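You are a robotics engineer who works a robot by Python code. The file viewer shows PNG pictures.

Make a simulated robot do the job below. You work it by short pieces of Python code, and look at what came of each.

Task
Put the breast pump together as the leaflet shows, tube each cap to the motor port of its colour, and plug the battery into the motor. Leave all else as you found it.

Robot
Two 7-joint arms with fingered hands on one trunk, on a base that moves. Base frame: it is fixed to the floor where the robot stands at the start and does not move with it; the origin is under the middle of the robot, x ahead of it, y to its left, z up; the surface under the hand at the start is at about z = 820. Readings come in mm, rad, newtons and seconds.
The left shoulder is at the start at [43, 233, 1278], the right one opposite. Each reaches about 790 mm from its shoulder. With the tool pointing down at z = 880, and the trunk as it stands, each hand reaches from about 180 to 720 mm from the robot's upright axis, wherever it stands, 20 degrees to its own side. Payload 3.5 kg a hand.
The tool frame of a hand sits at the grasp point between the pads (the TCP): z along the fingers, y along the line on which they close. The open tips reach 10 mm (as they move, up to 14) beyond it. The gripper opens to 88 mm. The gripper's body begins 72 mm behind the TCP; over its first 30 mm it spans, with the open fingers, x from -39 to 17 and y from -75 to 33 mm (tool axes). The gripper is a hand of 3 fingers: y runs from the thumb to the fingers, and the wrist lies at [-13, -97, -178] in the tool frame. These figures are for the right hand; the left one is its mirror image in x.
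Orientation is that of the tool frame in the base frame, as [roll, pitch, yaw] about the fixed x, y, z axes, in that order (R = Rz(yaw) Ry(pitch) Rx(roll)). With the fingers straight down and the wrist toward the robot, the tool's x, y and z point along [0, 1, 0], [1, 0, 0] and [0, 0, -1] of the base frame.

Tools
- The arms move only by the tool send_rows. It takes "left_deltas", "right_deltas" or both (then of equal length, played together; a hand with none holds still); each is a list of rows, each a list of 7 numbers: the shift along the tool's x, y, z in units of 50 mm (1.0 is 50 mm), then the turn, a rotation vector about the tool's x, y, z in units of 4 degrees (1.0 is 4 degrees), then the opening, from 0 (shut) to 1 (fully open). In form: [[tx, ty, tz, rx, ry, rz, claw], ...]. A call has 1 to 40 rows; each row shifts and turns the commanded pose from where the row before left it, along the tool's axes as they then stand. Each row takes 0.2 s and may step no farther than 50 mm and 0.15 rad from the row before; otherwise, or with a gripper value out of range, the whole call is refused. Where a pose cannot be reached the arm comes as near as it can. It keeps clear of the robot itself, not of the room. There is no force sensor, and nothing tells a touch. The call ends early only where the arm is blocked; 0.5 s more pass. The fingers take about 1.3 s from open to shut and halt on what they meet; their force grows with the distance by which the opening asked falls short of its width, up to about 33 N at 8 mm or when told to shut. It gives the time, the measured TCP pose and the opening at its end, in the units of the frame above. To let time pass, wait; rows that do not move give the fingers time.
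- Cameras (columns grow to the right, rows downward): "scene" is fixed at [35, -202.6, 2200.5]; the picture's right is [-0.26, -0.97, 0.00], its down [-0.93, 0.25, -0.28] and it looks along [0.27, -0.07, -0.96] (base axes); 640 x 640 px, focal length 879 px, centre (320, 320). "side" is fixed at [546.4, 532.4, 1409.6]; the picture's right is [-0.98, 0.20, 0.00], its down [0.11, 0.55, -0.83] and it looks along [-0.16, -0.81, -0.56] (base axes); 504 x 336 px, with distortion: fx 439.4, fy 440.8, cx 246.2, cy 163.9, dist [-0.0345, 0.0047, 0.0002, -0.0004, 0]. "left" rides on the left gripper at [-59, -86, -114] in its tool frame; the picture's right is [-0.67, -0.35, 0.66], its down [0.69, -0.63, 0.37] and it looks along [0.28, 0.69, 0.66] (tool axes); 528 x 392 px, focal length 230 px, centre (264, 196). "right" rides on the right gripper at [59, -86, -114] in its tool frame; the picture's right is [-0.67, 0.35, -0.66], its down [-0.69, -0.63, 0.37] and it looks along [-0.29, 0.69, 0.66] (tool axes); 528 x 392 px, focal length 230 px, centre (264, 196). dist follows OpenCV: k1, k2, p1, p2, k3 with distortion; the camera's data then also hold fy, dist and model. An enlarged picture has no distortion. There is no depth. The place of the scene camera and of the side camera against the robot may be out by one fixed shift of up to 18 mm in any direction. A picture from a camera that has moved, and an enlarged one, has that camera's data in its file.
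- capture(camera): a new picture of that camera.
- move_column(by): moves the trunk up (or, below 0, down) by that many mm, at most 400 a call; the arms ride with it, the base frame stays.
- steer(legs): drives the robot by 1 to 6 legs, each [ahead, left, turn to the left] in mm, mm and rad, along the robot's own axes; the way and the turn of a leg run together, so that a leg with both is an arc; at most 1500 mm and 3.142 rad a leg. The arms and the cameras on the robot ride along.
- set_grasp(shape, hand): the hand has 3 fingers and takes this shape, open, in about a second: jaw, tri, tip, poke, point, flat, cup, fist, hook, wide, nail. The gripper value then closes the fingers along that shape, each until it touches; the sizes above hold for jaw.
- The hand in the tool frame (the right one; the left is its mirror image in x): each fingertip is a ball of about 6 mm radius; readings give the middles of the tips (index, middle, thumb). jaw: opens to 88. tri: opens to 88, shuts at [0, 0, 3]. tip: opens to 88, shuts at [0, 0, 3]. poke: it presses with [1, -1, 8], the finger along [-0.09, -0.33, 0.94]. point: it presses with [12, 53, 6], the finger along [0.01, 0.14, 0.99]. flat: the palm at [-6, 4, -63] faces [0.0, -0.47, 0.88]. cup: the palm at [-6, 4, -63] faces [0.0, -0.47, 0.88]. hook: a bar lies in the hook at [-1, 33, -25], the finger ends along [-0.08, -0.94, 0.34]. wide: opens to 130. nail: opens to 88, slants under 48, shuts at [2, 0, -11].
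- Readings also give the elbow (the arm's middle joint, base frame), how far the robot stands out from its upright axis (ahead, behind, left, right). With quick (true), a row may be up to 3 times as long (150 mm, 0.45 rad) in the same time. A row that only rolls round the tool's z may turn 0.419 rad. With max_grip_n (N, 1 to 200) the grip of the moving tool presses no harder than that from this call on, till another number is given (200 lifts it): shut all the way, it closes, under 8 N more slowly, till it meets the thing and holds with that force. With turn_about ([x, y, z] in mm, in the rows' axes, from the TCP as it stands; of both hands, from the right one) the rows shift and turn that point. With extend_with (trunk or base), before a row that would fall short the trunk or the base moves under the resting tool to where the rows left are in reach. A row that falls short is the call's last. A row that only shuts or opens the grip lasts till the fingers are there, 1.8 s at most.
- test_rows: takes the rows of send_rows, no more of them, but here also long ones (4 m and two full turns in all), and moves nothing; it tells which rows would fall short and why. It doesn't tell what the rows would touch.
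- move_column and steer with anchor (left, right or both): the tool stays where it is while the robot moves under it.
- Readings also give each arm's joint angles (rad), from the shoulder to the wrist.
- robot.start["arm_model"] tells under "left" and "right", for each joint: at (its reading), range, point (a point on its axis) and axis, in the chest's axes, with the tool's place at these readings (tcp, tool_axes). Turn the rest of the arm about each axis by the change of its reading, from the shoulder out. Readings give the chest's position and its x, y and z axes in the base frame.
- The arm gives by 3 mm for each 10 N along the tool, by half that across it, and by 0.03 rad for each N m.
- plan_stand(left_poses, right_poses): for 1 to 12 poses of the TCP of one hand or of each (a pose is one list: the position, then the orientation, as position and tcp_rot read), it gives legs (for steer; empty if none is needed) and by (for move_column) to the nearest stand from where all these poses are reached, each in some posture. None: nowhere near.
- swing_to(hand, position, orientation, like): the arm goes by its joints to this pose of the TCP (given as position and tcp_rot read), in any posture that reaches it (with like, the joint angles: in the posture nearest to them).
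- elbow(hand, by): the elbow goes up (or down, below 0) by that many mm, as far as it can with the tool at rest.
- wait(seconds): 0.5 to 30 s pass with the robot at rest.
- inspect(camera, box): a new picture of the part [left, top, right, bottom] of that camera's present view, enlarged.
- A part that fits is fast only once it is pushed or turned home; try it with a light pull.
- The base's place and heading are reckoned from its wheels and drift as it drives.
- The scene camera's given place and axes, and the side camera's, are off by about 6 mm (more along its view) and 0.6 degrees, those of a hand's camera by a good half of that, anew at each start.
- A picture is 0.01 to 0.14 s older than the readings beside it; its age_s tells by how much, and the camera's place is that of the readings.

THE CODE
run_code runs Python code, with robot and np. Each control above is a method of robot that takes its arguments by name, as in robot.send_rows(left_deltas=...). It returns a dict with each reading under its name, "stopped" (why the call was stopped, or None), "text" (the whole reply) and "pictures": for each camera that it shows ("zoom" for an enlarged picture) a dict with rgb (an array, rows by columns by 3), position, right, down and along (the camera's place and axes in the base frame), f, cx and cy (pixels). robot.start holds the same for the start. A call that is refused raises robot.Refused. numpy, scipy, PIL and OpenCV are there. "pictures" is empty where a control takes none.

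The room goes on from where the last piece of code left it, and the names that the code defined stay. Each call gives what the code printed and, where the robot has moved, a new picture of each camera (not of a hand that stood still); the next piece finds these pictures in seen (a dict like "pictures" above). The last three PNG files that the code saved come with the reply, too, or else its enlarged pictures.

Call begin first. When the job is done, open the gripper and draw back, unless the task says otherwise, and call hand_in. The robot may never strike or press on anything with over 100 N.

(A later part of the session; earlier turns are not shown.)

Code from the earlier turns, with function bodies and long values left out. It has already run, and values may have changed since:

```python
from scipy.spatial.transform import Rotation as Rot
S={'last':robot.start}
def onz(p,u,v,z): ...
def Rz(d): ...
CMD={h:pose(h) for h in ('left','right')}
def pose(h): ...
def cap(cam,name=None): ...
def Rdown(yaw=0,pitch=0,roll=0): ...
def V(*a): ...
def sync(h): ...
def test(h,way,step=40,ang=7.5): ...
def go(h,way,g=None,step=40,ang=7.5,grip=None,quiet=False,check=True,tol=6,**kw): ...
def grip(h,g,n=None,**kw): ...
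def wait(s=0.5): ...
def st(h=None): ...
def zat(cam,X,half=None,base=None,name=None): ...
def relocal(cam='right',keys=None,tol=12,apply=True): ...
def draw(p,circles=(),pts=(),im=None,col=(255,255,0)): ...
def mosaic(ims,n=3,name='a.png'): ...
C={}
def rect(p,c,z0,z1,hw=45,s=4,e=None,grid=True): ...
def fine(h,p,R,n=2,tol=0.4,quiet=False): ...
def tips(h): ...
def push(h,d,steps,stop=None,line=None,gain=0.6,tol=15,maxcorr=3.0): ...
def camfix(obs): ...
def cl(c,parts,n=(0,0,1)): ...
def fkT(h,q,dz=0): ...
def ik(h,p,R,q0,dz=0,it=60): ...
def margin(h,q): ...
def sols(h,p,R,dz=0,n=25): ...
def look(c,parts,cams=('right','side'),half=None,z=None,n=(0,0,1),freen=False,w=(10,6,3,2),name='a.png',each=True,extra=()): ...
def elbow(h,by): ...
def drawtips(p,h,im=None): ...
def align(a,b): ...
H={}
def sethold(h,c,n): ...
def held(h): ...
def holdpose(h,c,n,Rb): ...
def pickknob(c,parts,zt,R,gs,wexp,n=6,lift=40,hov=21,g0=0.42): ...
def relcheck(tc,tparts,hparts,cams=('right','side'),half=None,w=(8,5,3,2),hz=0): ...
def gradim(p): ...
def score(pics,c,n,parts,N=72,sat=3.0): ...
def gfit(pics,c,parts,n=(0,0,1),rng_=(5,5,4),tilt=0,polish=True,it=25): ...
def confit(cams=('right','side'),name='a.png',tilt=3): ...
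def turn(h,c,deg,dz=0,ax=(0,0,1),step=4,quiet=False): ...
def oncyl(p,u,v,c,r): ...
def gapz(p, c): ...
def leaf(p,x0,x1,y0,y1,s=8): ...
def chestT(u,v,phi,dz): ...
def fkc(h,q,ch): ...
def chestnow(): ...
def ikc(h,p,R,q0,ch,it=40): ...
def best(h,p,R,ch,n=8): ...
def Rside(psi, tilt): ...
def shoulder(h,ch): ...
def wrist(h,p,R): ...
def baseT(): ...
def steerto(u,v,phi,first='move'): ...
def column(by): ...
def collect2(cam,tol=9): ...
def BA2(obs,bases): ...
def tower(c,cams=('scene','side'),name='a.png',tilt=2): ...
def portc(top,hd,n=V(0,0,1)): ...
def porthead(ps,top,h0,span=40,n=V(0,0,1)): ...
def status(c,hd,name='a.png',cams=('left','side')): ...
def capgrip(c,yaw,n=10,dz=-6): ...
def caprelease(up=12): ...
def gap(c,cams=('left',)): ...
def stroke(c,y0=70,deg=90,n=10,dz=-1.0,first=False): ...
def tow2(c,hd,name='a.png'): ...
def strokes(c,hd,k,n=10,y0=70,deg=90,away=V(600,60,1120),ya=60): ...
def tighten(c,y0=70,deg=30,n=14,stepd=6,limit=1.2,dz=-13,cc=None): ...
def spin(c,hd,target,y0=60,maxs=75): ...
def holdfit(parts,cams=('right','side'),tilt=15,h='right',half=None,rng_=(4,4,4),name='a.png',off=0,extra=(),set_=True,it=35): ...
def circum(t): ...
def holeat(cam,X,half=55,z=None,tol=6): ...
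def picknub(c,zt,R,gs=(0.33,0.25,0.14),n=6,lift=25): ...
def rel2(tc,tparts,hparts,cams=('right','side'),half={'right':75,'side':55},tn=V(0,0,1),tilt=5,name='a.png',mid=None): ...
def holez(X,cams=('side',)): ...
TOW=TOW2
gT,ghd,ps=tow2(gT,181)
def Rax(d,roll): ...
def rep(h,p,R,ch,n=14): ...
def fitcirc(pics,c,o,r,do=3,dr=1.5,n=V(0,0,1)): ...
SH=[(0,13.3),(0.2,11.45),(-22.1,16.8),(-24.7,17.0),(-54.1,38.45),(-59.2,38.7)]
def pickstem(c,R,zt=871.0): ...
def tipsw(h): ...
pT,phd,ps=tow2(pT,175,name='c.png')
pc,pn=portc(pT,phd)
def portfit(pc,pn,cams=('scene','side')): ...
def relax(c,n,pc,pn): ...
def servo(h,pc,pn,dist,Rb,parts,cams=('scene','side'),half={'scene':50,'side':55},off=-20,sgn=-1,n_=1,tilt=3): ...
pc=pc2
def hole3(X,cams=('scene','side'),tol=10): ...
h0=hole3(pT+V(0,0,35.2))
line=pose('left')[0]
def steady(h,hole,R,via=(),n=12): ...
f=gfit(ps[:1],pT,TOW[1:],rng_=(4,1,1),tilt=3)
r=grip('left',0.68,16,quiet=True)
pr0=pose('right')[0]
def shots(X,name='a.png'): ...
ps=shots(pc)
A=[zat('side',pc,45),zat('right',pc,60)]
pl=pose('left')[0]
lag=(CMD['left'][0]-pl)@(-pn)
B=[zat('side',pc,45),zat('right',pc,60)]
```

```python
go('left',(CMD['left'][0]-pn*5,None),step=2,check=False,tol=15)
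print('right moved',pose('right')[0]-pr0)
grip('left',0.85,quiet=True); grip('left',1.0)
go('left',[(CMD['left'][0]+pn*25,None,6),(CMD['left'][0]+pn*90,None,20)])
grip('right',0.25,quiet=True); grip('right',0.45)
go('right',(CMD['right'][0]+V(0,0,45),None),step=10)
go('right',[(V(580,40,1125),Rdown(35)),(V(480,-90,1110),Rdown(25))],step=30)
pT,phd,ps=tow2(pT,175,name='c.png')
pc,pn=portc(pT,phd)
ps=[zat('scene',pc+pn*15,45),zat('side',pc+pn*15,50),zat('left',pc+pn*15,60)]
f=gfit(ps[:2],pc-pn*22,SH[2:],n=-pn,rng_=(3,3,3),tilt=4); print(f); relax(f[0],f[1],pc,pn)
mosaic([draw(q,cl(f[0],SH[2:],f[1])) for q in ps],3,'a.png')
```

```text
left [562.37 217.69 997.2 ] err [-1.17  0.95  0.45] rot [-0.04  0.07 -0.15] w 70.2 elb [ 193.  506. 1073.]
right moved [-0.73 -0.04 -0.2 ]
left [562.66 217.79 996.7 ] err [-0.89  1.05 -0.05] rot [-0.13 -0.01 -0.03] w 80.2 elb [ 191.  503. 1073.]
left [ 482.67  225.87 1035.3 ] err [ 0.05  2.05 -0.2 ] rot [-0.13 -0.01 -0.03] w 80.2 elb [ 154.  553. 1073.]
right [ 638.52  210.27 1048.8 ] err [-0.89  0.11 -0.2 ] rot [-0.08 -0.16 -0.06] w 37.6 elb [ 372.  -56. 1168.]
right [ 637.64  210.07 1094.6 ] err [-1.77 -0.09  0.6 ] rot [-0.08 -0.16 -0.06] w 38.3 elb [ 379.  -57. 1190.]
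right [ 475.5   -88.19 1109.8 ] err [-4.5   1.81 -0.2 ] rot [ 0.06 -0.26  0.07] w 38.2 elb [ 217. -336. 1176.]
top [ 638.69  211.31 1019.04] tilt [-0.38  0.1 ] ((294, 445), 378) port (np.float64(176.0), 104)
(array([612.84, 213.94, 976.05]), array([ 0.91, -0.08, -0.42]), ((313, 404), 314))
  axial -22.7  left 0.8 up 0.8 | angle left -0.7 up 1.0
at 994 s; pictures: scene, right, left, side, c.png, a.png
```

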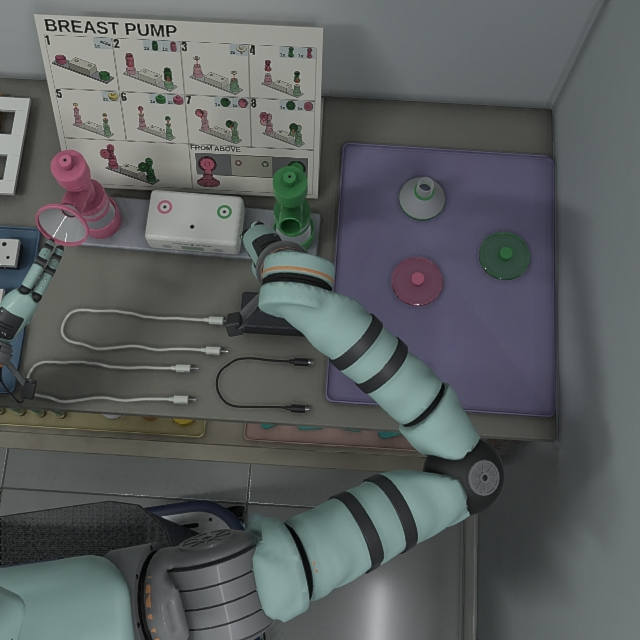

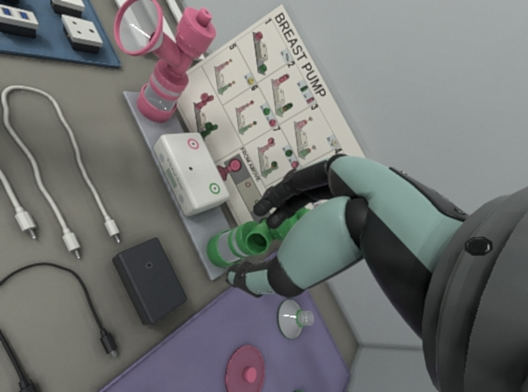

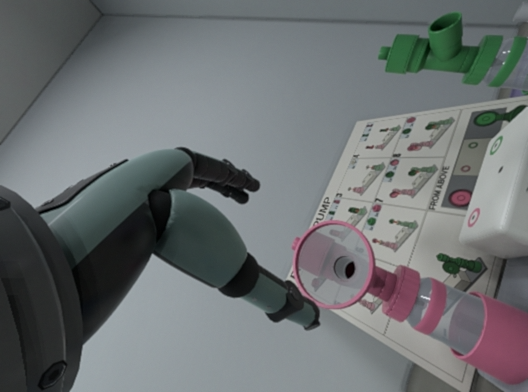

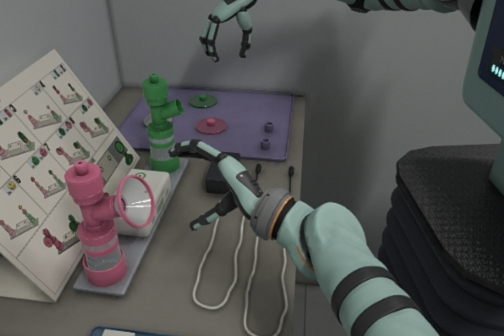

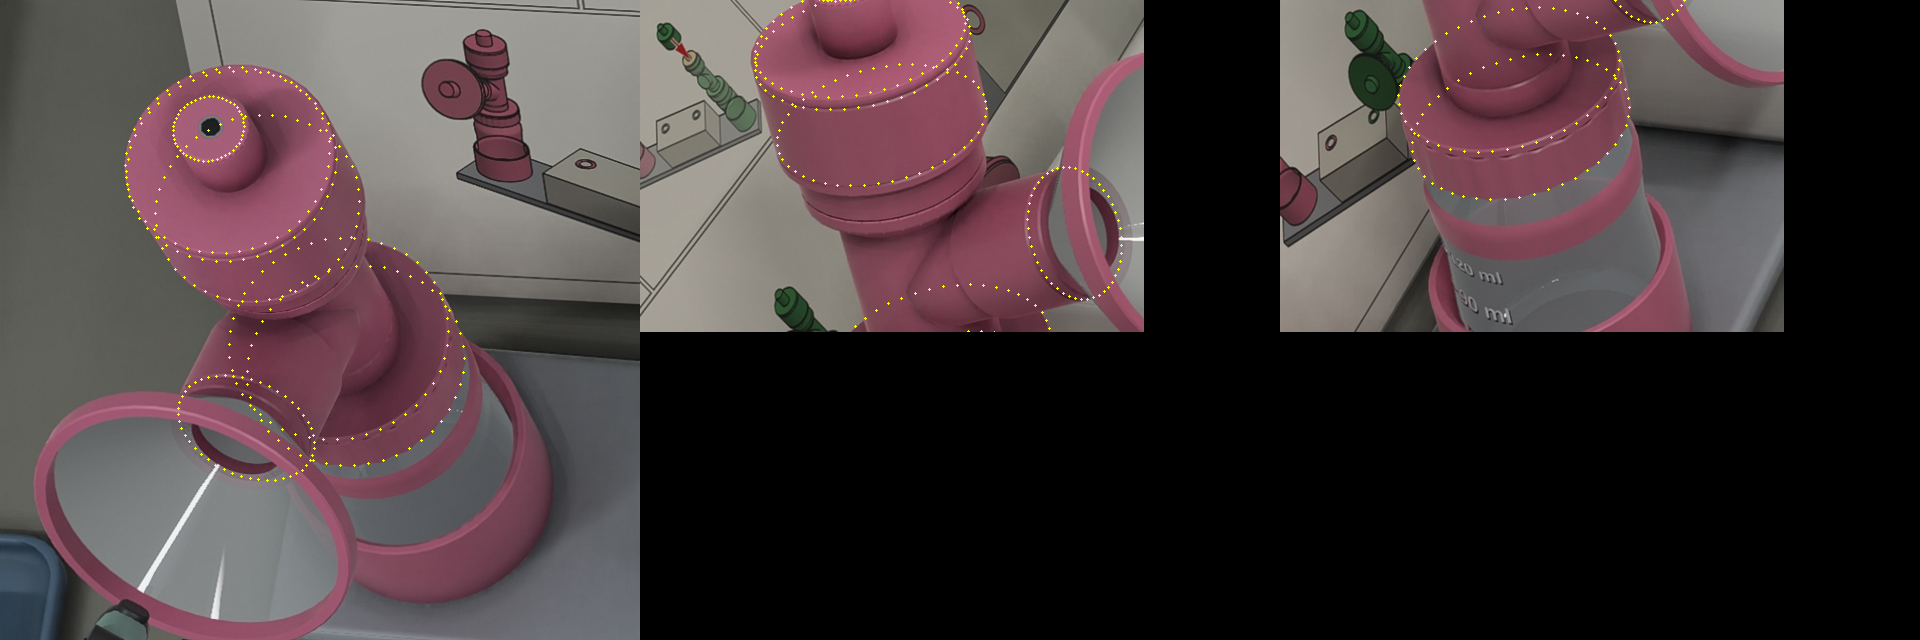

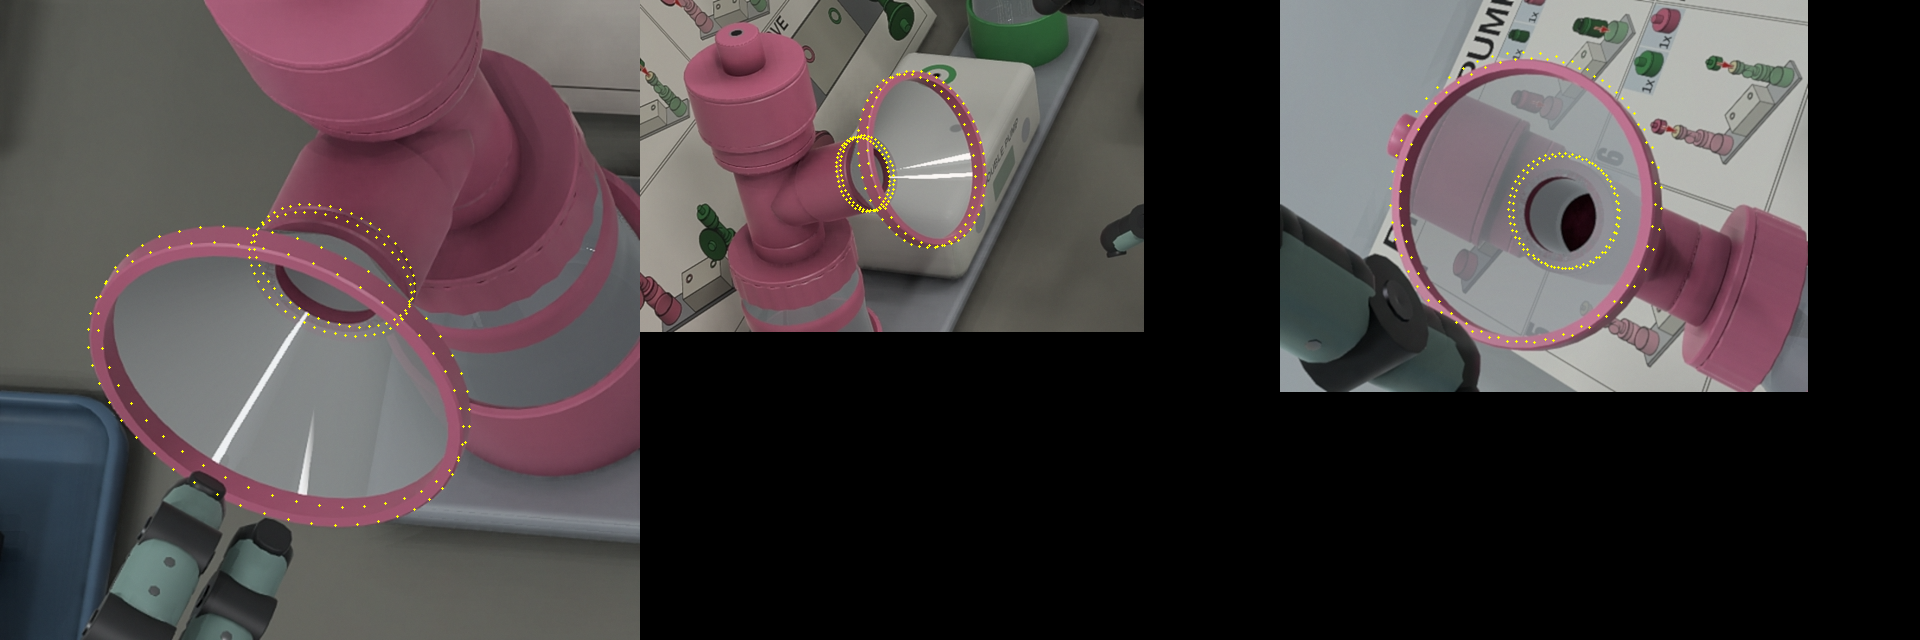

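```python
print(tips('left'))
gc_,gn_=portc(gT,183.5); P=gc_+gn_*40
for stand in ((35,70,-3,0),(40,70,3,0),(50,60,5,0),(40,70,3,-60),(60,50,8,-40)):
    ch=chestT(*stand); print(stand,'shoulderR',shoulder('right',ch).round(0))
    print('   pick',' | '.join('%d:%s'%(y,rep('right',V(717.7,-318,871),Rdown(y),ch)) for y in (-30,-15,0,15)))
    print('   gcov',' | '.join('%d:%s'%(y,rep('right',V(624,-457,842),Rdown(y),ch)) for y in (-30,-15,0,15)))
    print('   left',' | '.join('%d:%s'%(r,rep('left',P,Rax(-gn_,r),ch)) for r in (-120,-90,-60,-30)))
    print('   steadyR',' | '.join('%d:%s'%(y,rep('right',gT+V(0,0,29),Rdown(y),ch)) for y in (0,20,45,70)))
    print('   steadyL',' | '.join('%d:%s'%(y,rep('left',gT+V(0,0,29),Rdown(y),ch)) for y in (-20,-45,-70)))
```

```text
[[ -7.1  49.8   2.3]
 [  6.8  49.8   3.3]
 [  0.3 -51.   -0.1]]
(35, 70, -3, 0) shoulderR [  45. -163. 1270.]
   pick -30:   --    | -15:   --    | 0:   --    | 15:   --   
   gcov -30:m0.34 el[ 300 -280 1120] | -15:   --    | 0:   --    | 15:   --   
   left -120:m0.56 el[ 380  220 1240] | -90:m0.58 el[ 380  240 1190] | -60:m0.51 el[ 350  240 1130] | -30:m0.35 el[ 340  190 1130]
   steadyR 0:m1.06 el[ 330 -310 1270] | 20:m1.12 el[ 310 -320 1180] | 45:m0.91 el[ 320 -270 1140] | 70:m0.88 el[ 340 -280 1290]
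   steadyL -20:m0.24 el[ 340  130 1250] | -45:   --    | -70:   --   
(40, 70, 3, 0) shoulderR [  74. -161. 1270.]
   pick -30:m0.30 el[ 370 -240 1160] | -15:m0.32 el[ 360 -260 1160] | 0:   --    | 15:   --   
   gcov -30:m0.73 el[ 300 -260 1060] | -15:m0.65 el[ 280 -370 1160] | 0:m0.42 el[ 290 -350 1140] | 15:   --   
   left -120:m0.44 el[ 350  230 1210] | -90:m0.46 el[ 350  250 1170] | -60:m0.38 el[ 310  240 1100] | -30:m0.23 el[ 290  200 1090]
   steadyR 0:m0.92 el[ 330 -300 1140] | 20:m0.96 el[ 320 -310 1140] | 45:m1.11 el[ 330 -330 1190] | 70:m1.03 el[ 350 -310 1200]
   steadyL -20:   --    | -45:   --    | -70:   --   
(50, 60, 5, 0) shoulderR [  92. -169. 1270.]
   pick -30:m0.67 el[ 360 -300 1140] | -15:m0.68 el[ 350 -310 1150] | 0:m0.59 el[ 370 -210 1110] | 15:m0.25 el[ 380 -250 1150]
   gcov -30:m0.92 el[ 290 -400 1170] | -15:m0.85 el[ 270 -400 1140] | 0:m0.72 el[ 340 -260 1090] | 15:m0.41 el[ 340 -310 1130]
   left -120:m0.44 el[ 360  230 1220] | -90:m0.46 el[ 350  240 1180] | -60:m0.39 el[ 330  240 1130] | -30:m0.24 el[ 300  200 1090]
   steadyR 0:m0.84 el[ 340 -280 1100] | 20:m0.88 el[ 330 -280 1090] | 45:m1.02 el[ 340 -300 1110] | 70:m1.00 el[ 360 -290 1130]
   steadyL -20:   --    | -45:   --    | -70:   --   
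(40, 70, 3, -60) shoulderR [  90. -160. 1209.]
   pick -30:m0.86 el[ 360 -320 1140] | -15:m0.86 el[ 360 -330 1160] | 0:m0.78 el[ 350 -230 1040] | 15:m0.61 el[ 350 -320 1130]
   gcov -30:m1.07 el[ 270 -410 1140] | -15:m1.00 el[ 250 -410 1100] | 0:m0.88 el[ 290 -300 1010] | 15:m0.68 el[ 310 -320 1030]
   left -120:m0.52 el[ 370  220 1230] | -90:m0.53 el[ 370  260 1130] | -60:m0.46 el[ 370  220 1170] | -30:m0.33 el[ 350  200 1110]
   steadyR 0:m0.81 el[ 350 -340 1220] | 20:m0.87 el[ 350 -310 1090] | 45:m1.02 el[ 350 -320 1100] | 70:m0.98 el[ 360 -330 1230]
   steadyL -20:   --    | -45:   --    | -70:   --   
(60, 50, 8, -40) shoulderR [ 124. -175. 1229.]
   pick -30:m1.09 el[ 350 -350 1090] | -15:m1.11 el[ 360 -370 1160] | 0:m1.06 el[ 360 -380 1170] | 15:m0.93 el[ 360 -370 1160]
   gcov -30:m1.24 el[ 250 -420 1080] | -15:m1.19 el[ 250 -440 1110] | 0:m1.09 el[ 250 -390 1030] | 15:m0.95 el[ 300 -330 1010]
   left -120:m0.47 el[ 370  230 1220] | -90:m0.49 el[ 370  250 1170] | -60:m0.43 el[ 360  240 1120] | -30:m0.22 el[ 280  210 1010]
   steadyR 0:m0.66 el[ 380 -360 1180] | 20:m0.71 el[ 370 -330 1080] | 45:m0.83 el[ 360 -380 1180] | 70:m0.92 el[ 380 -310 1100]
   steadyL -20:m0.17 el[ 340  130 1240] | -45:   --    | -70:   --
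at 994 s; pictures: none, as the robot has not moved
```

```python
p=cap('scene')
for px in ((245,520),(230,505),(100,503)):
    print([onz(p,px[0],px[1],z).round(0) for z in (100,200,300)])
a=Rz(95)@V(1,0,0); RLh=Rax(-a,15)
wl=[(V(430,260,1090),pose('left')[1]),(V(410,330,1120),Rax(-Rz(102)@V(1,0,0),15))]
print(test('left',wl)); go('left',wl,step=30)
go('right',(V(440,-90,1110),Rdown(15)),step=30)
steerto(42,60,5,first='turn'); wait(1.0)
relocal('right',tol=16); sync('left'); sync('right')
```

```text
[array([214.,  -7., 100.]), array([208., -15., 200.]), array([203., -24., 300.])]
[array([246.,  31., 100.]), array([239.,  21., 200.]), array([231.,  10., 300.])]
[array([230., 334., 100.]), array([223., 309., 200.]), array([217., 284., 300.])]
every row is in reach
left [ 409.51  330.56 1120.3 ] err [-0.49  0.56  0.3 ] rot [-0.12  0.34 -0.4 ] w 80.2 elb [ 138.  630. 1162.]
right [ 436.46  -86.84 1108.7 ] err [-3.54  3.16 -1.3 ] rot [ 0.   -0.45 -0.3 ] w 38.2 elb [ 198. -353. 1200.]
base (array([44.46, 52.8 ,  0.  ]), np.float64(5.001472824213817)) [479.0, 254.0, 511.0, 607.0]
left [ 475.5   188.92 1119.5 ] x [ 0.96  0.08 -0.26] y [0.26 0.02 0.96] z [ 0.09 -1.   -0.  ] w 80.2 J [ 0.91  0.99 -1.35  1.58  0.36  1.42  0.44] el [ 244.  521. 1163.]
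right [ 451.64 -227.75 1109.4 ] x [-0.14  0.99  0.  ] y [0.99 0.14 0.01] z [ 0.01  0.   -1.  ] w 38.2 J [ 0.26  1.35  0.03  2.38  1.64 -1.73  1.34] el [ 182. -465. 1201.]
pp [-1.05  1.74  0.  ]
gp [-1.18  1.94  0.  ]
bj [-0.5   2.19  0.  ]
mj [-0.98  1.86  0.  ]
fix deg -0.014964869276294285 t [ 0.92 -1.77  0.  ] res [0.23 0.26 0.5  0.09]
at 1009 s; pictures: scene, right, left, side, 2398_zoom.png, 2399_zoom.png, 2400_zoom.png
```

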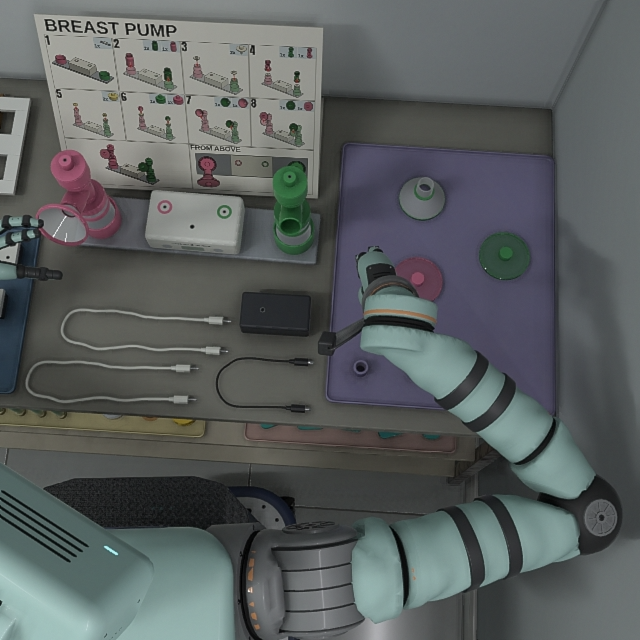

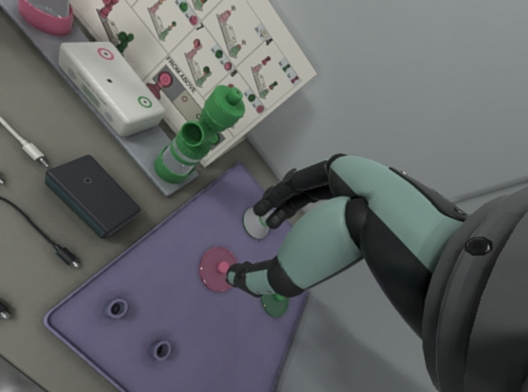

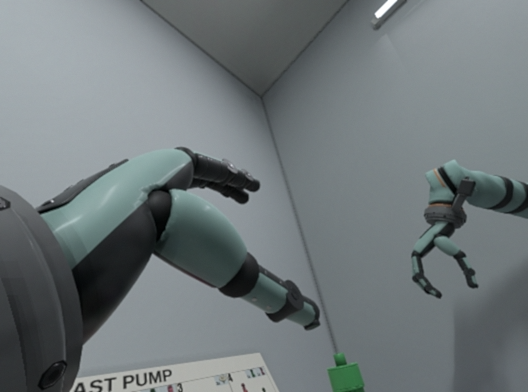

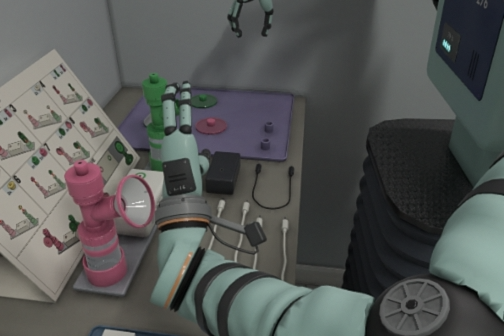

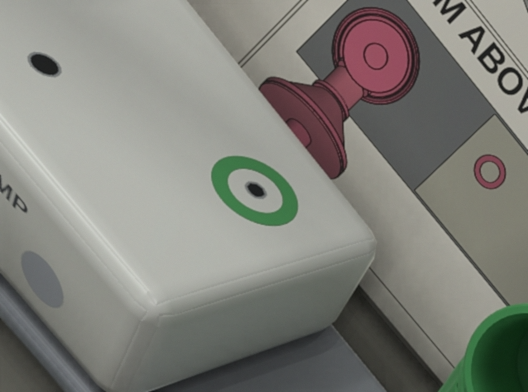

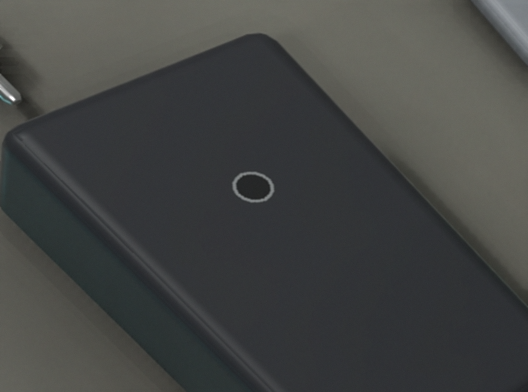

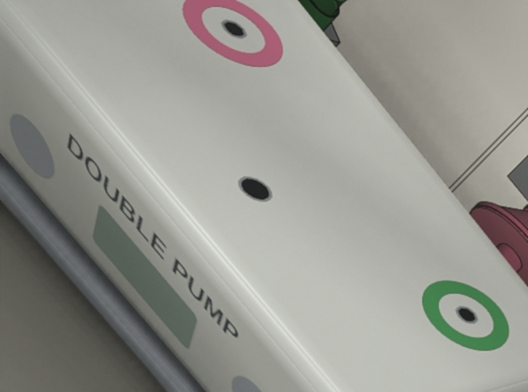

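```python
elbow('right',-130)
go('left',(V(430,240,1120),None),step=30)
c=C['gsh_stem'][0]
ps=[zat('scene',c-V(0,0,30),35)]
f=gfit(ps,V(c[0],c[1],882.8),SH,rng_=(4,4,0)); print(f); cg=f[0]
way=[(V(560,-270,1030),Rdown(0)),(V(680,-310,960),Rdown(-15)),(V(cg[0],cg[1],915),Rdown(-15))]
print(test('right',way),test('right',way+[(V(cg[0],cg[1],871),Rdown(-15))]))
go('right',way[:1],step=30,g=0.55)
```

```text
right [ 451.39 -226.75 1109.3 ] x [-0.13  0.99 -0.  ] y [0.99 0.13 0.01] z [ 0.01  0.   -1.  ] w 38.2 J [ 0.34  0.81  0.22  2.39  1.84 -2.47  1.47] el [ 219. -384. 1074.]
left [ 428.92  239.87 1119.3 ] err [-1.08 -0.13 -0.7 ] rot [ 0.06 -0.05  0.16] w 80.2 elb [ 200.  552. 1178.]
(array([ 717.55, -318.11,  882.8 ]), array([0., 0., 1.]), ((252, 364), 319))
every row is in reach every row is in reach
right [ 560.72 -269.93 1028.2 ] err [ 0.72  0.07 -1.8 ] rot [ 0.06 -0.21 -0.04] w 46.8 elb [ 241. -322. 1031.]
at 1021 s; pictures: scene, right, left, side, 2406_zoom.png
```

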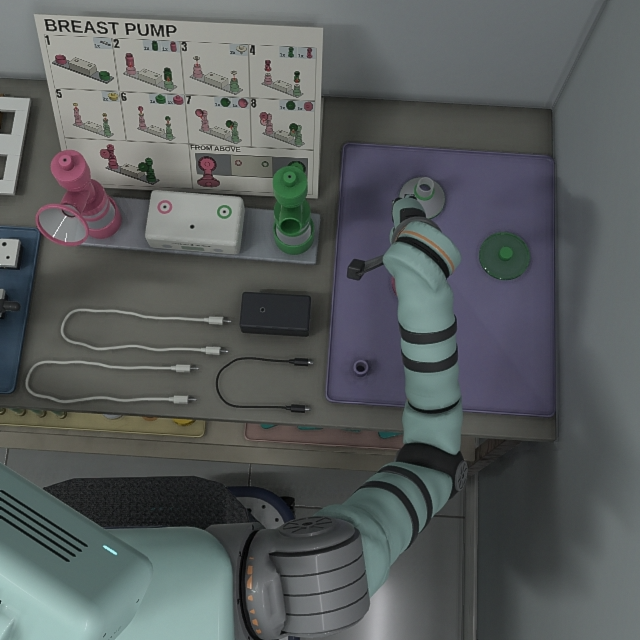

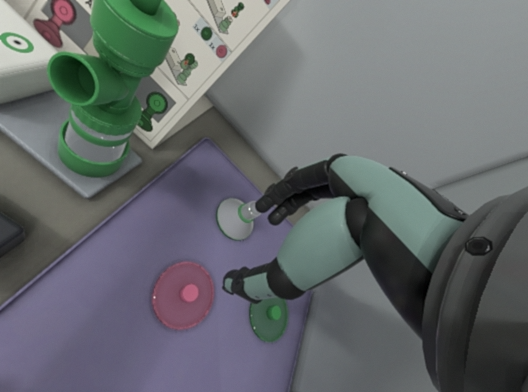

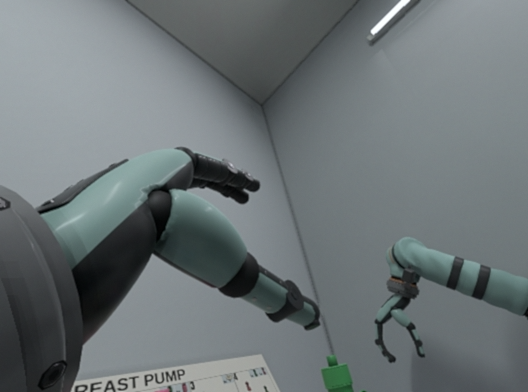

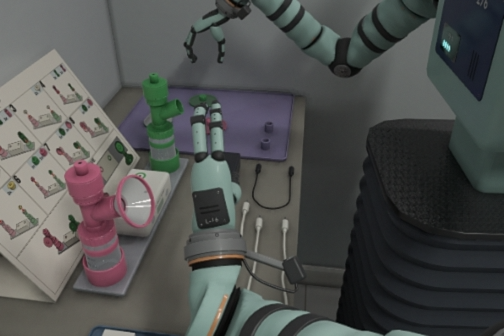

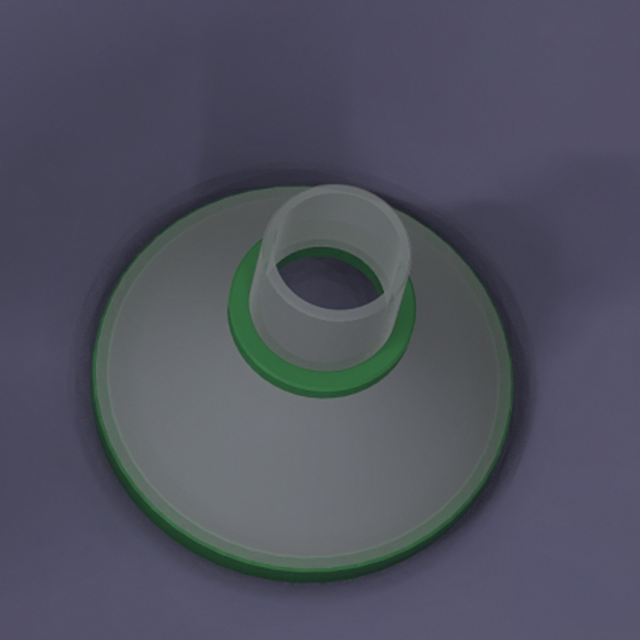

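```python
go('right',way[1:],step=25)
pickstem(cg,Rdown(-15),zt=871.5)
f,ps=holdfit(SH,cams=('right','scene'),tilt=8,off=-28,half={'right':75,'scene':40},set_=False)
ch=chestnow()
for X in (V(480,20,1120),V(500,0,1130)):
  for hd in (95,110):
    a=Rz(hd)@V(1,0,0); print(X,hd)
    print('   right',' | '.join('%d:%s'%(r,rep('right',X,Rax(a,r),ch)) for r in (-45,-15,15)))
    print('   left ',' | '.join('%d:%s'%(r,rep('left',X+a*46,Rax(-a,r),ch)) for r in (-45,-15,15,45)))
```

```text
right [ 718.9  -318.56  914.2 ] err [ 1.34 -0.45 -0.8 ] rot [-0.24 -0.03  0.17] w 46.8 elb [ 332. -281. 1094.]
fine right [ 715.71 -319.14  897.2 ] err [-1.84 -1.03 -0.3 ] rot [-0.25  0.16  0.17] elb [ 331. -281. 1092.]
seen [-0.22 -0.76  0.  ] ((226, 311), 276)
fine right [ 716.15 -318.88  871.  ] err [-0.35 -0.73 -0.5 ] rot [-0.15  0.31 -0.23] elb [ 336. -272. 1094.]
0.44 37.8 [[6.8, 25.5, 3.3], [-6.9, 24.5, 3.0], [0.0, -25.4, 3.0]]
0.36 31.8 [[6.6, 21.7, 3.6], [-7.6, 21.5, 3.1], [-0.2, -21.8, 2.1]]
0.29 23.0 [[6.7, 17.7, 2.9], [-7.1, 17.3, 2.1], [0.3, -16.7, 1.0]]
0.2 22.1 [[8.1, 15.5, 2.9], [-7.3, 16.4, 3.5], [0.3, -16.7, 1.0]]
(array([-0.5 ,  0.54]), np.float64(17.257253357903085))
right [ 715.76 -318.38  892.8 ] err [-0.39  0.5  -3.2 ] rot [0. 0. 0.] w 19.7 elb [ 332. -279. 1089.]
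19.7 [[7.4, 15.8, 2.7], [-8.0, 15.7, 3.2], [-0.1, -16.1, 1.3]]
held [ 716.77 -318.62  907.63] d [0.55 0.36 3.43] n deg [-0.03  0.26 57.3 ] ((206, 344), 288)
[ 480.   20. 1120.] 95
   right -45:m0.69 el[ 180 -280  980] | -15:m0.92 el[ 250 -320 1040] | 15:m0.93 el[ 280 -290 1040]
   left  -45:m0.98 el[ 310  410 1140] | -15:m1.01 el[ 290  430 1110] | 15:m0.95 el[ 230  430 1050] | 45:m0.72 el[ 180  410 1000]
[ 480.   20. 1120.] 110
   right -45:m0.86 el[ 310 -370 1140] | -15:m1.13 el[ 320 -330 1110] | 15:m0.90 el[ 330 -270 1090]
   left  -45:m0.97 el[ 260  440 1080] | -15:m0.89 el[ 230  440 1050] | 15:m0.74 el[160 390 990] | 45:m0.55 el[130 390 980]
[ 500.    0. 1130.] 95
   right -45:m0.73 el[ 240 -370 1070] | -15:m0.97 el[ 290 -360 1110] | 15:m1.15 el[ 330 -330 1140]
   left  -45:m0.90 el[ 330  390 1140] | -15:m0.98 el[ 330  410 1160] | 15:m1.01 el[ 280  430 1100] | 45:m0.78 el[ 200  400 1010]
[ 500.    0. 1130.] 110
   right -45:m0.93 el[ 280 -360 1100] | -15:m1.03 el[ 300 -300 1070] | 15:m0.78 el[ 330 -260 1080]
   left  -45:m1.05 el[ 300  440 1140] | -15:m0.96 el[ 260  430 1080] | 15:m0.80 el[ 200  400 1010] | 45:m0.62 el[150 350 970]
at 1045 s; pictures: scene, right, side, a.png
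```

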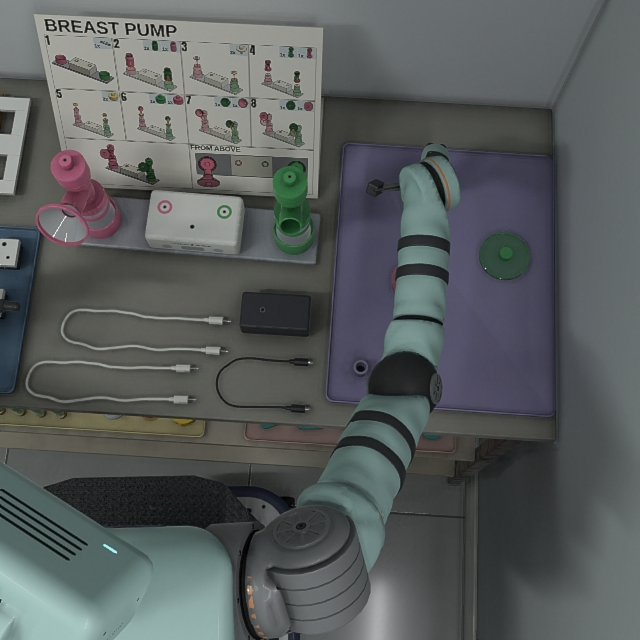

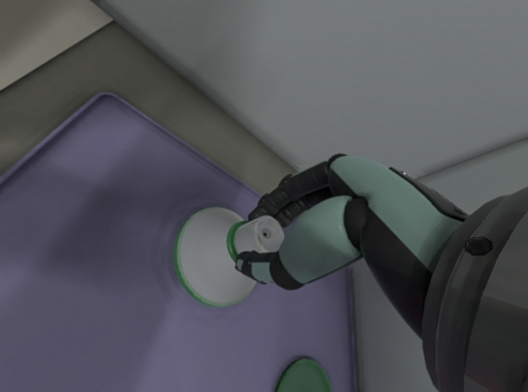

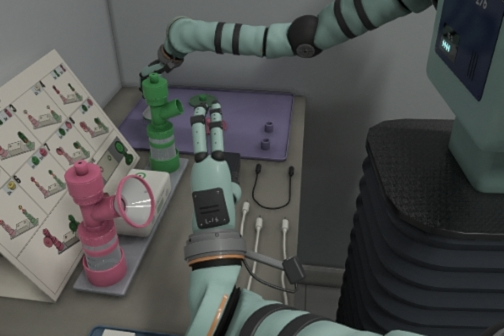

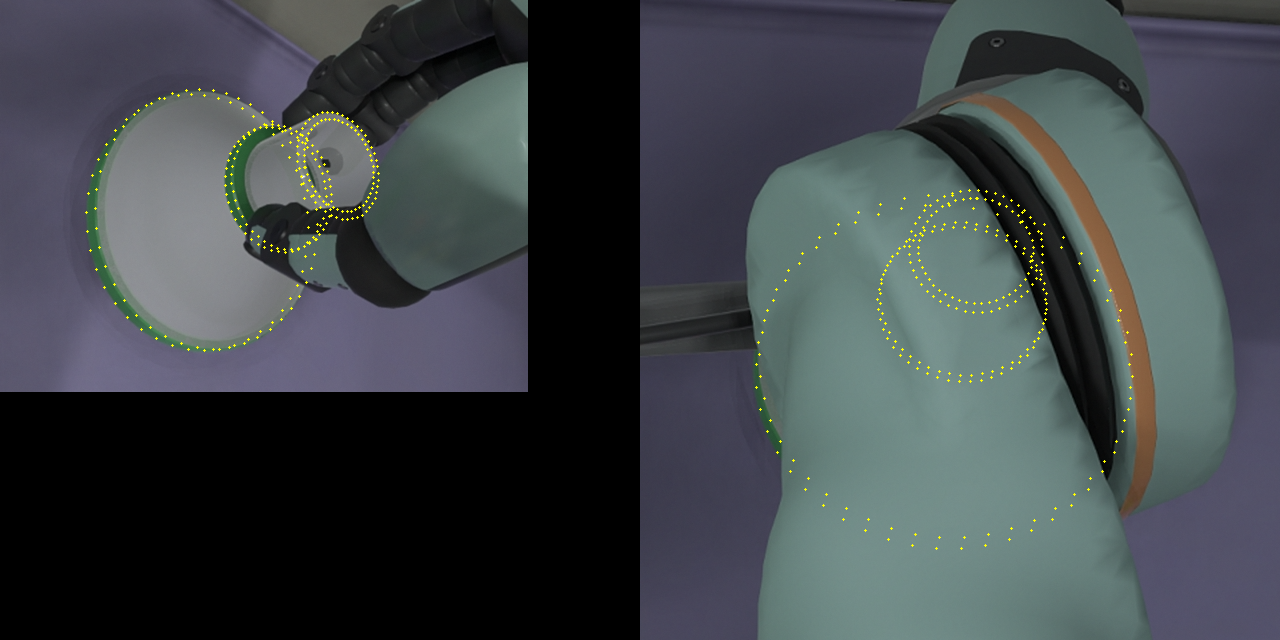

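```python
H['right']=(V(0.3,1.8,-13.5),V(0,0,-1))
def slerp(R0,R1,t): return Rot.from_rotvec(t*Rot.from_matrix(R1@R0.T).as_rotvec()).as_matrix()@R0
X=V(470,10,1130); a=Rz(100)@V(1,0,0); RR=Rax(a,-10)
wr=[(V(690,-320,980),Rdown(-10)),(V(540,-280,1070),Rdown(10)),(V(480,-130,1120),slerp(Rdown(10),RR,0.5)),(X,RR)]
print(test('right',wr)); go('right',wr,step=25)
st('right')
f,ps=holdfit(SH,cams=('scene','right'),tilt=10,off=-28,rng_=(5,5,5),half={'scene':48,'right':90})
```

```text
every row is in reach
right [ 468.37   11.46 1130.1 ] err [-1.63  1.46  0.1 ] rot [ 0.12 -0.07 -0.14] w 18.6 elb [ 211. -179.  981.]
right [ 468.37   11.46 1130.1 ] x [-0.97 -0.17  0.17] y [0.17 0.03 0.99] z [-0.17  0.99  0.  ] w 18.6 J [ 0.35  0.03  0.15  1.57  2.69 -1.68 -0.6 ] el [ 211. -179.  981.]
held [ 472.29   -0.17 1131.83] d [ 1.59  1.67 -0.07] n deg [  7.95 -56.74   0.67] ((325, 486), 324)
in hand [ -1.54   2.05 -12.13] [ 0.04  0.01 -1.  ]
at 1056 s; pictures: scene, right, side, a.png
```

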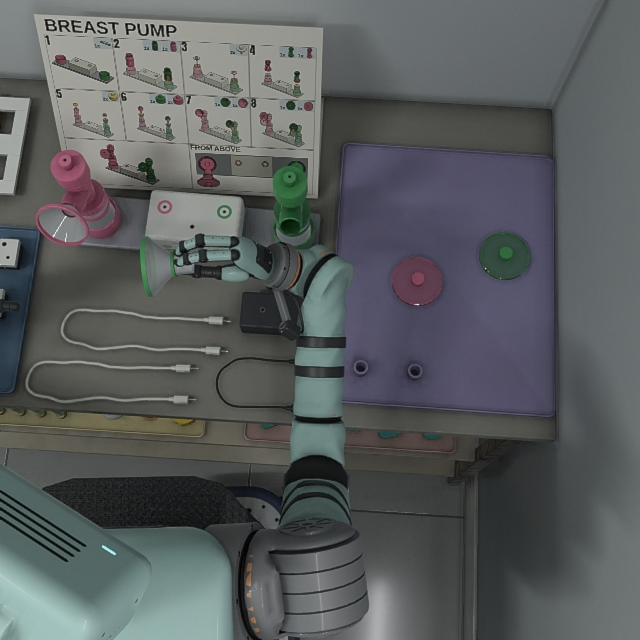

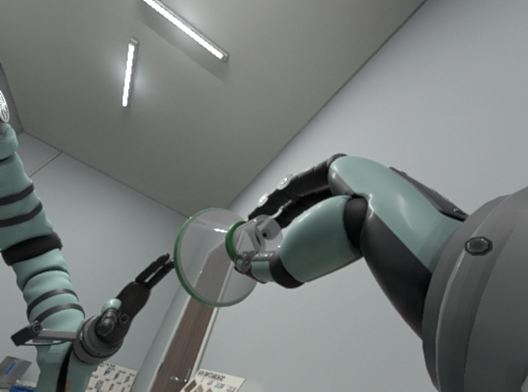

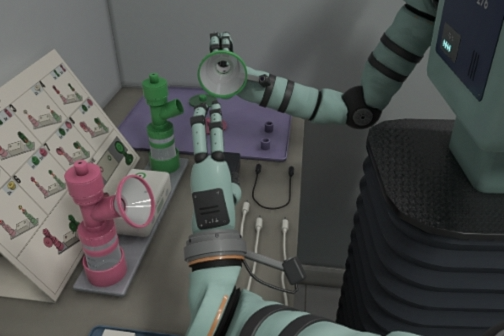

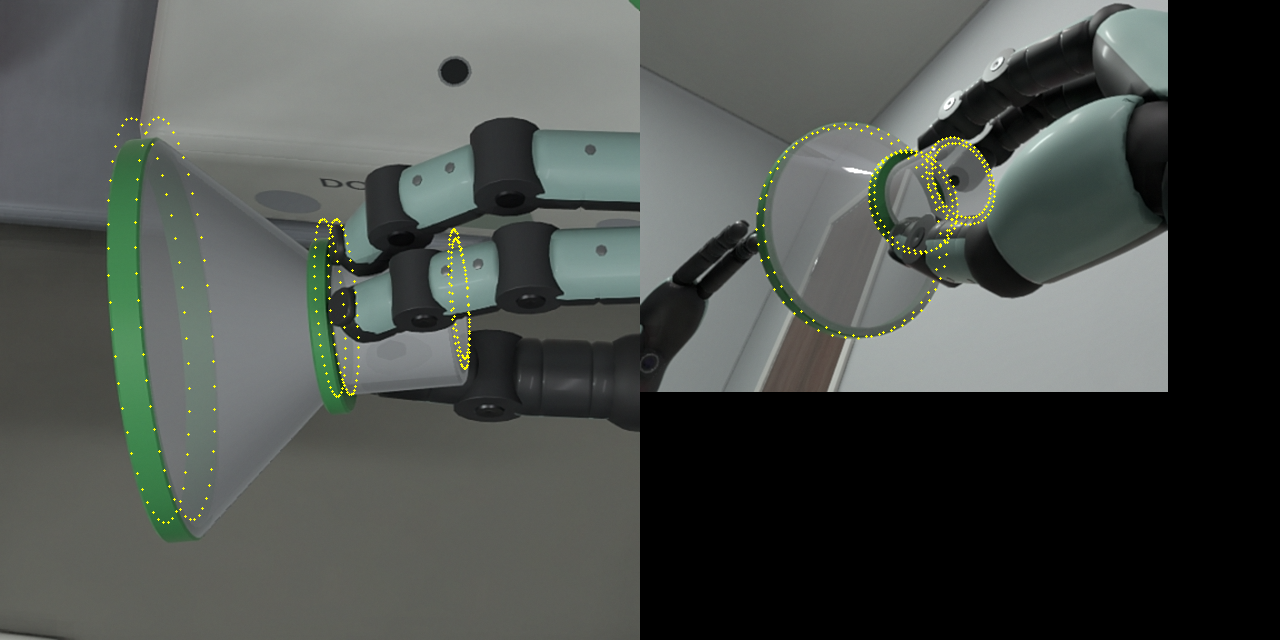

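```python
f,ps=holdfit(SH,cams=('scene','side'),tilt=5,off=-28,rng_=(6,5,5),half={'scene':48,'side':45},name='c.png')
c,n=f[0],f[1]; rimc=c-56.7*n
RL=Rax(n,0)
go('left',[(rimc-n*90,RL),(rimc-n*24,RL)],step=20,g=1.0); fine('left',rimc-n*20,RL)
ps=[zat('left',rimc,110),zat('scene',rimc-n*20,60),zat('right',rimc,100)]
fl=gfit(ps[:1],c,SH[4:],n=n,rng_=(5,5,5),it=30); print('left sees',fl[0]-c,RL.T@(fl[0]-c),fl[2]); print(tips('left'))
mosaic([draw(q,cl(c,SH,n),pts=tipsw('left')) for q in ps],3,'b.png')
```

```text
held [ 469.33   -0.05 1132.28] d [-2.96  0.12  0.45] n deg [  8.52 -56.64   1.59] ((367, 480), 354)
in hand [  1.38   1.99 -11.51] [ 0.03  0.03 -1.  ]
left [ 456.78   80.83 1130.9 ] err [-0.56  1.11  0.86] rot [ 0.09 -0.22 -0.07] w 80.2 elb [ 270.  468. 1125.]
fine left [ 457.92   76.36 1130.2 ] err [-0.01  0.59  0.05] rot [-0.01  0.4  -0.07] elb [ 271.  465. 1122.]
left sees [ 3.33 -3.6   0.09] [ 2.76 -0.02  4.05] ((63, 85), 89)
[[ -7.1  49.8   2.3]
 [  6.8  49.8   3.3]
 [  0.3 -51.   -0.1]]
at 1071 s; pictures: scene, left, side, c.png, b.png
```

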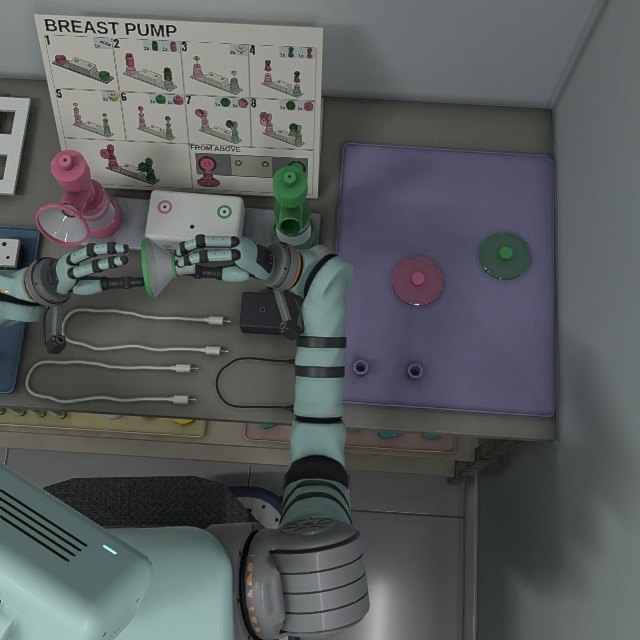

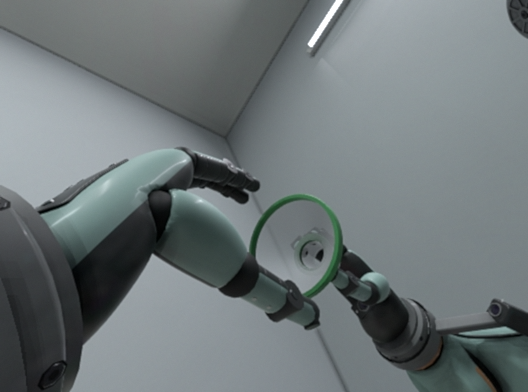

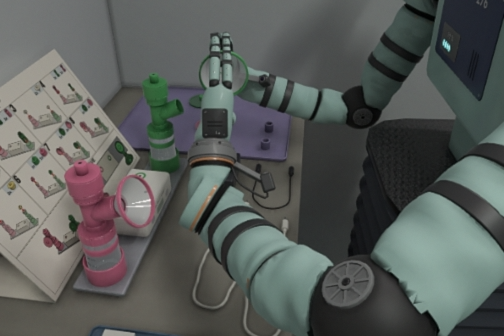

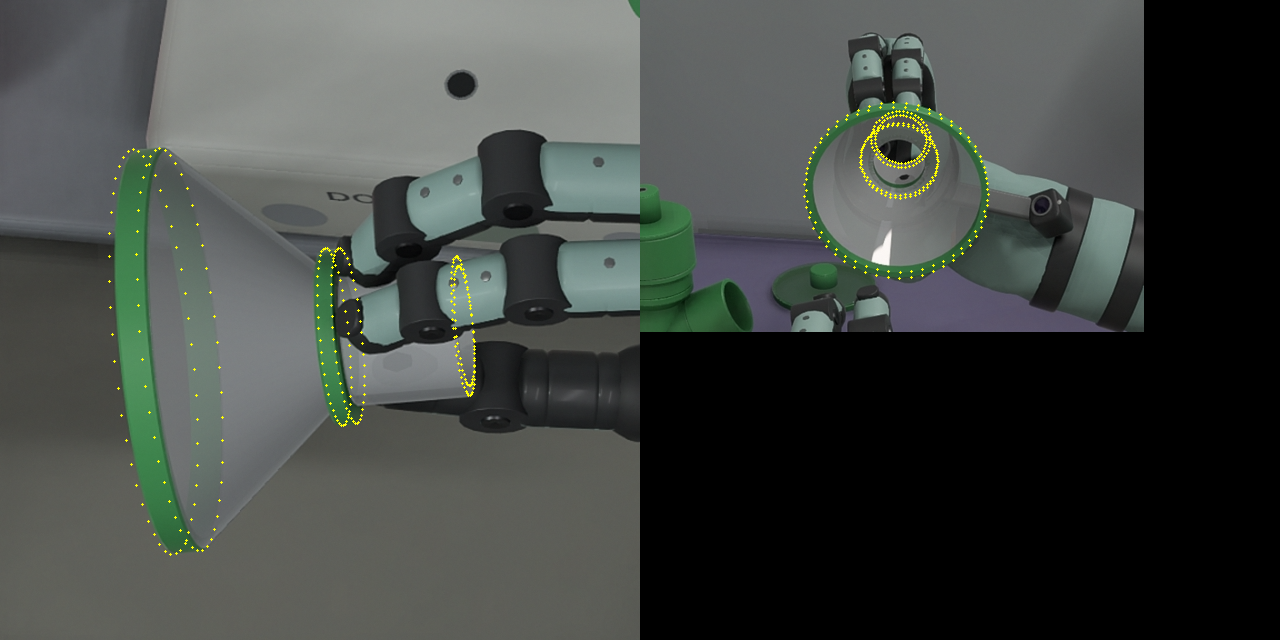

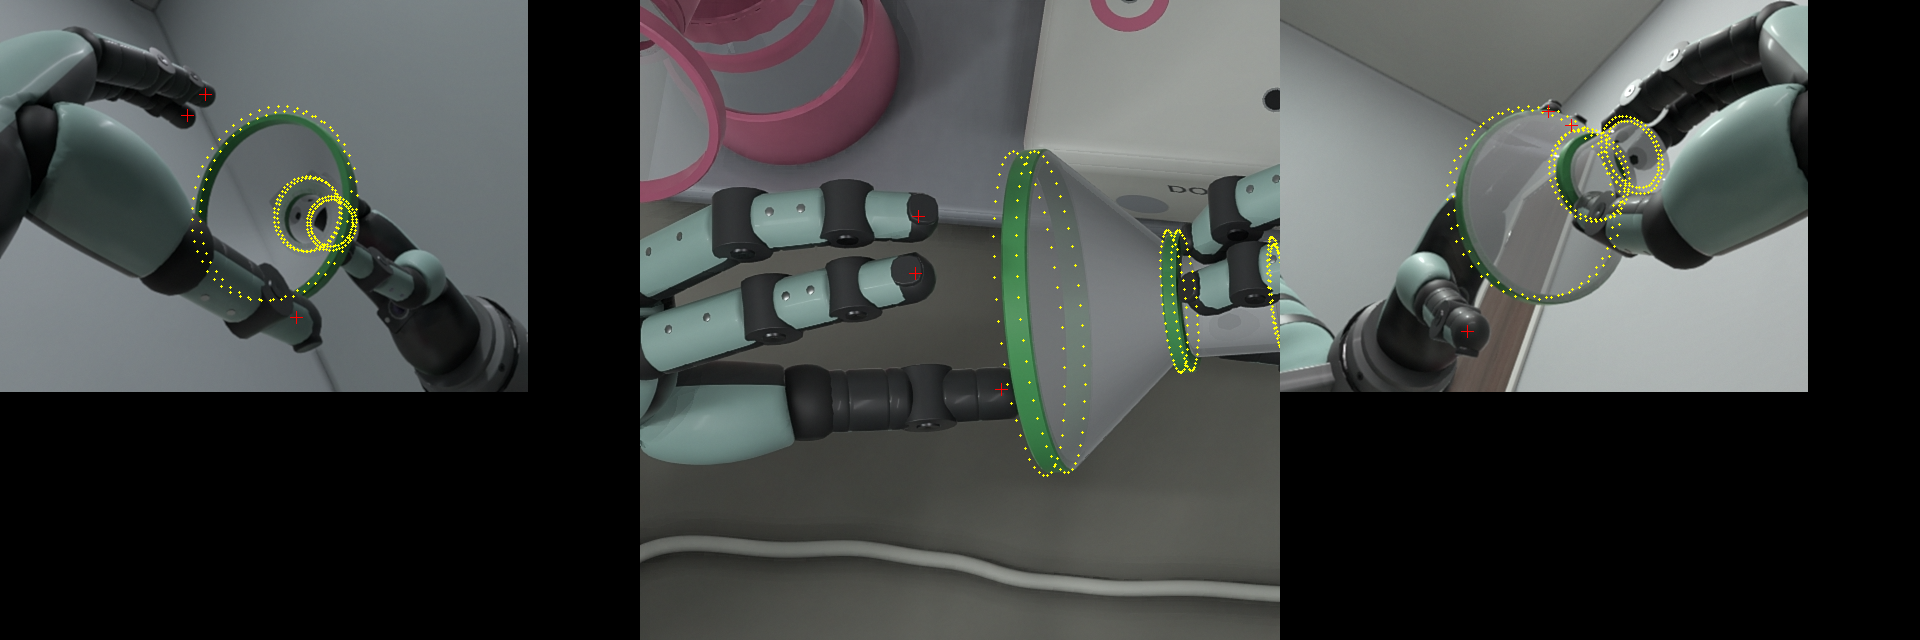

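```python
print(S['last']['right_width'],tips('right').tolist())
ps=[zat('scene',c-28*n,45),zat('side',c-28*n,45),zat('left',rimc,100)]
for sel in ([0,1],[0,2],[0,1,2]):
    f=gfit([ps[i] for i in sel],c,SH,n=n,rng_=(4,4,4),tilt=4,it=45); print(sel,f[0]-c,(f[1]-n)*57.3,'rim',f[0]-56.7*f[1]-rimc,f[2])
mosaic([draw(q,cl(f[0],SH,f[1])) for q in ps],3,'b.png')
```

```text
20.2 [[7.4, 15.8, 2.7], [-7.4, 14.7, 2.7], [-0.6, -16.9, 1.8]]
[0, 1] [ 0.46 -1.21 -2.58] [ 2.13  0.34 -1.89] rim [-1.65 -1.54 -0.72] ((302, 434), 297)
[0, 2] [ 1.04 -1.04 -3.03] [ 2.09  0.33 -1.79] rim [-1.02 -1.36 -1.25] ((315, 476), 329)
[0, 1, 2] [ 0.77 -1.09 -2.98] [ 2.19  0.35 -1.78] rim [-1.39 -1.43 -1.21] ((423, 685), 454)
at 1075 s; pictures: b.png
```

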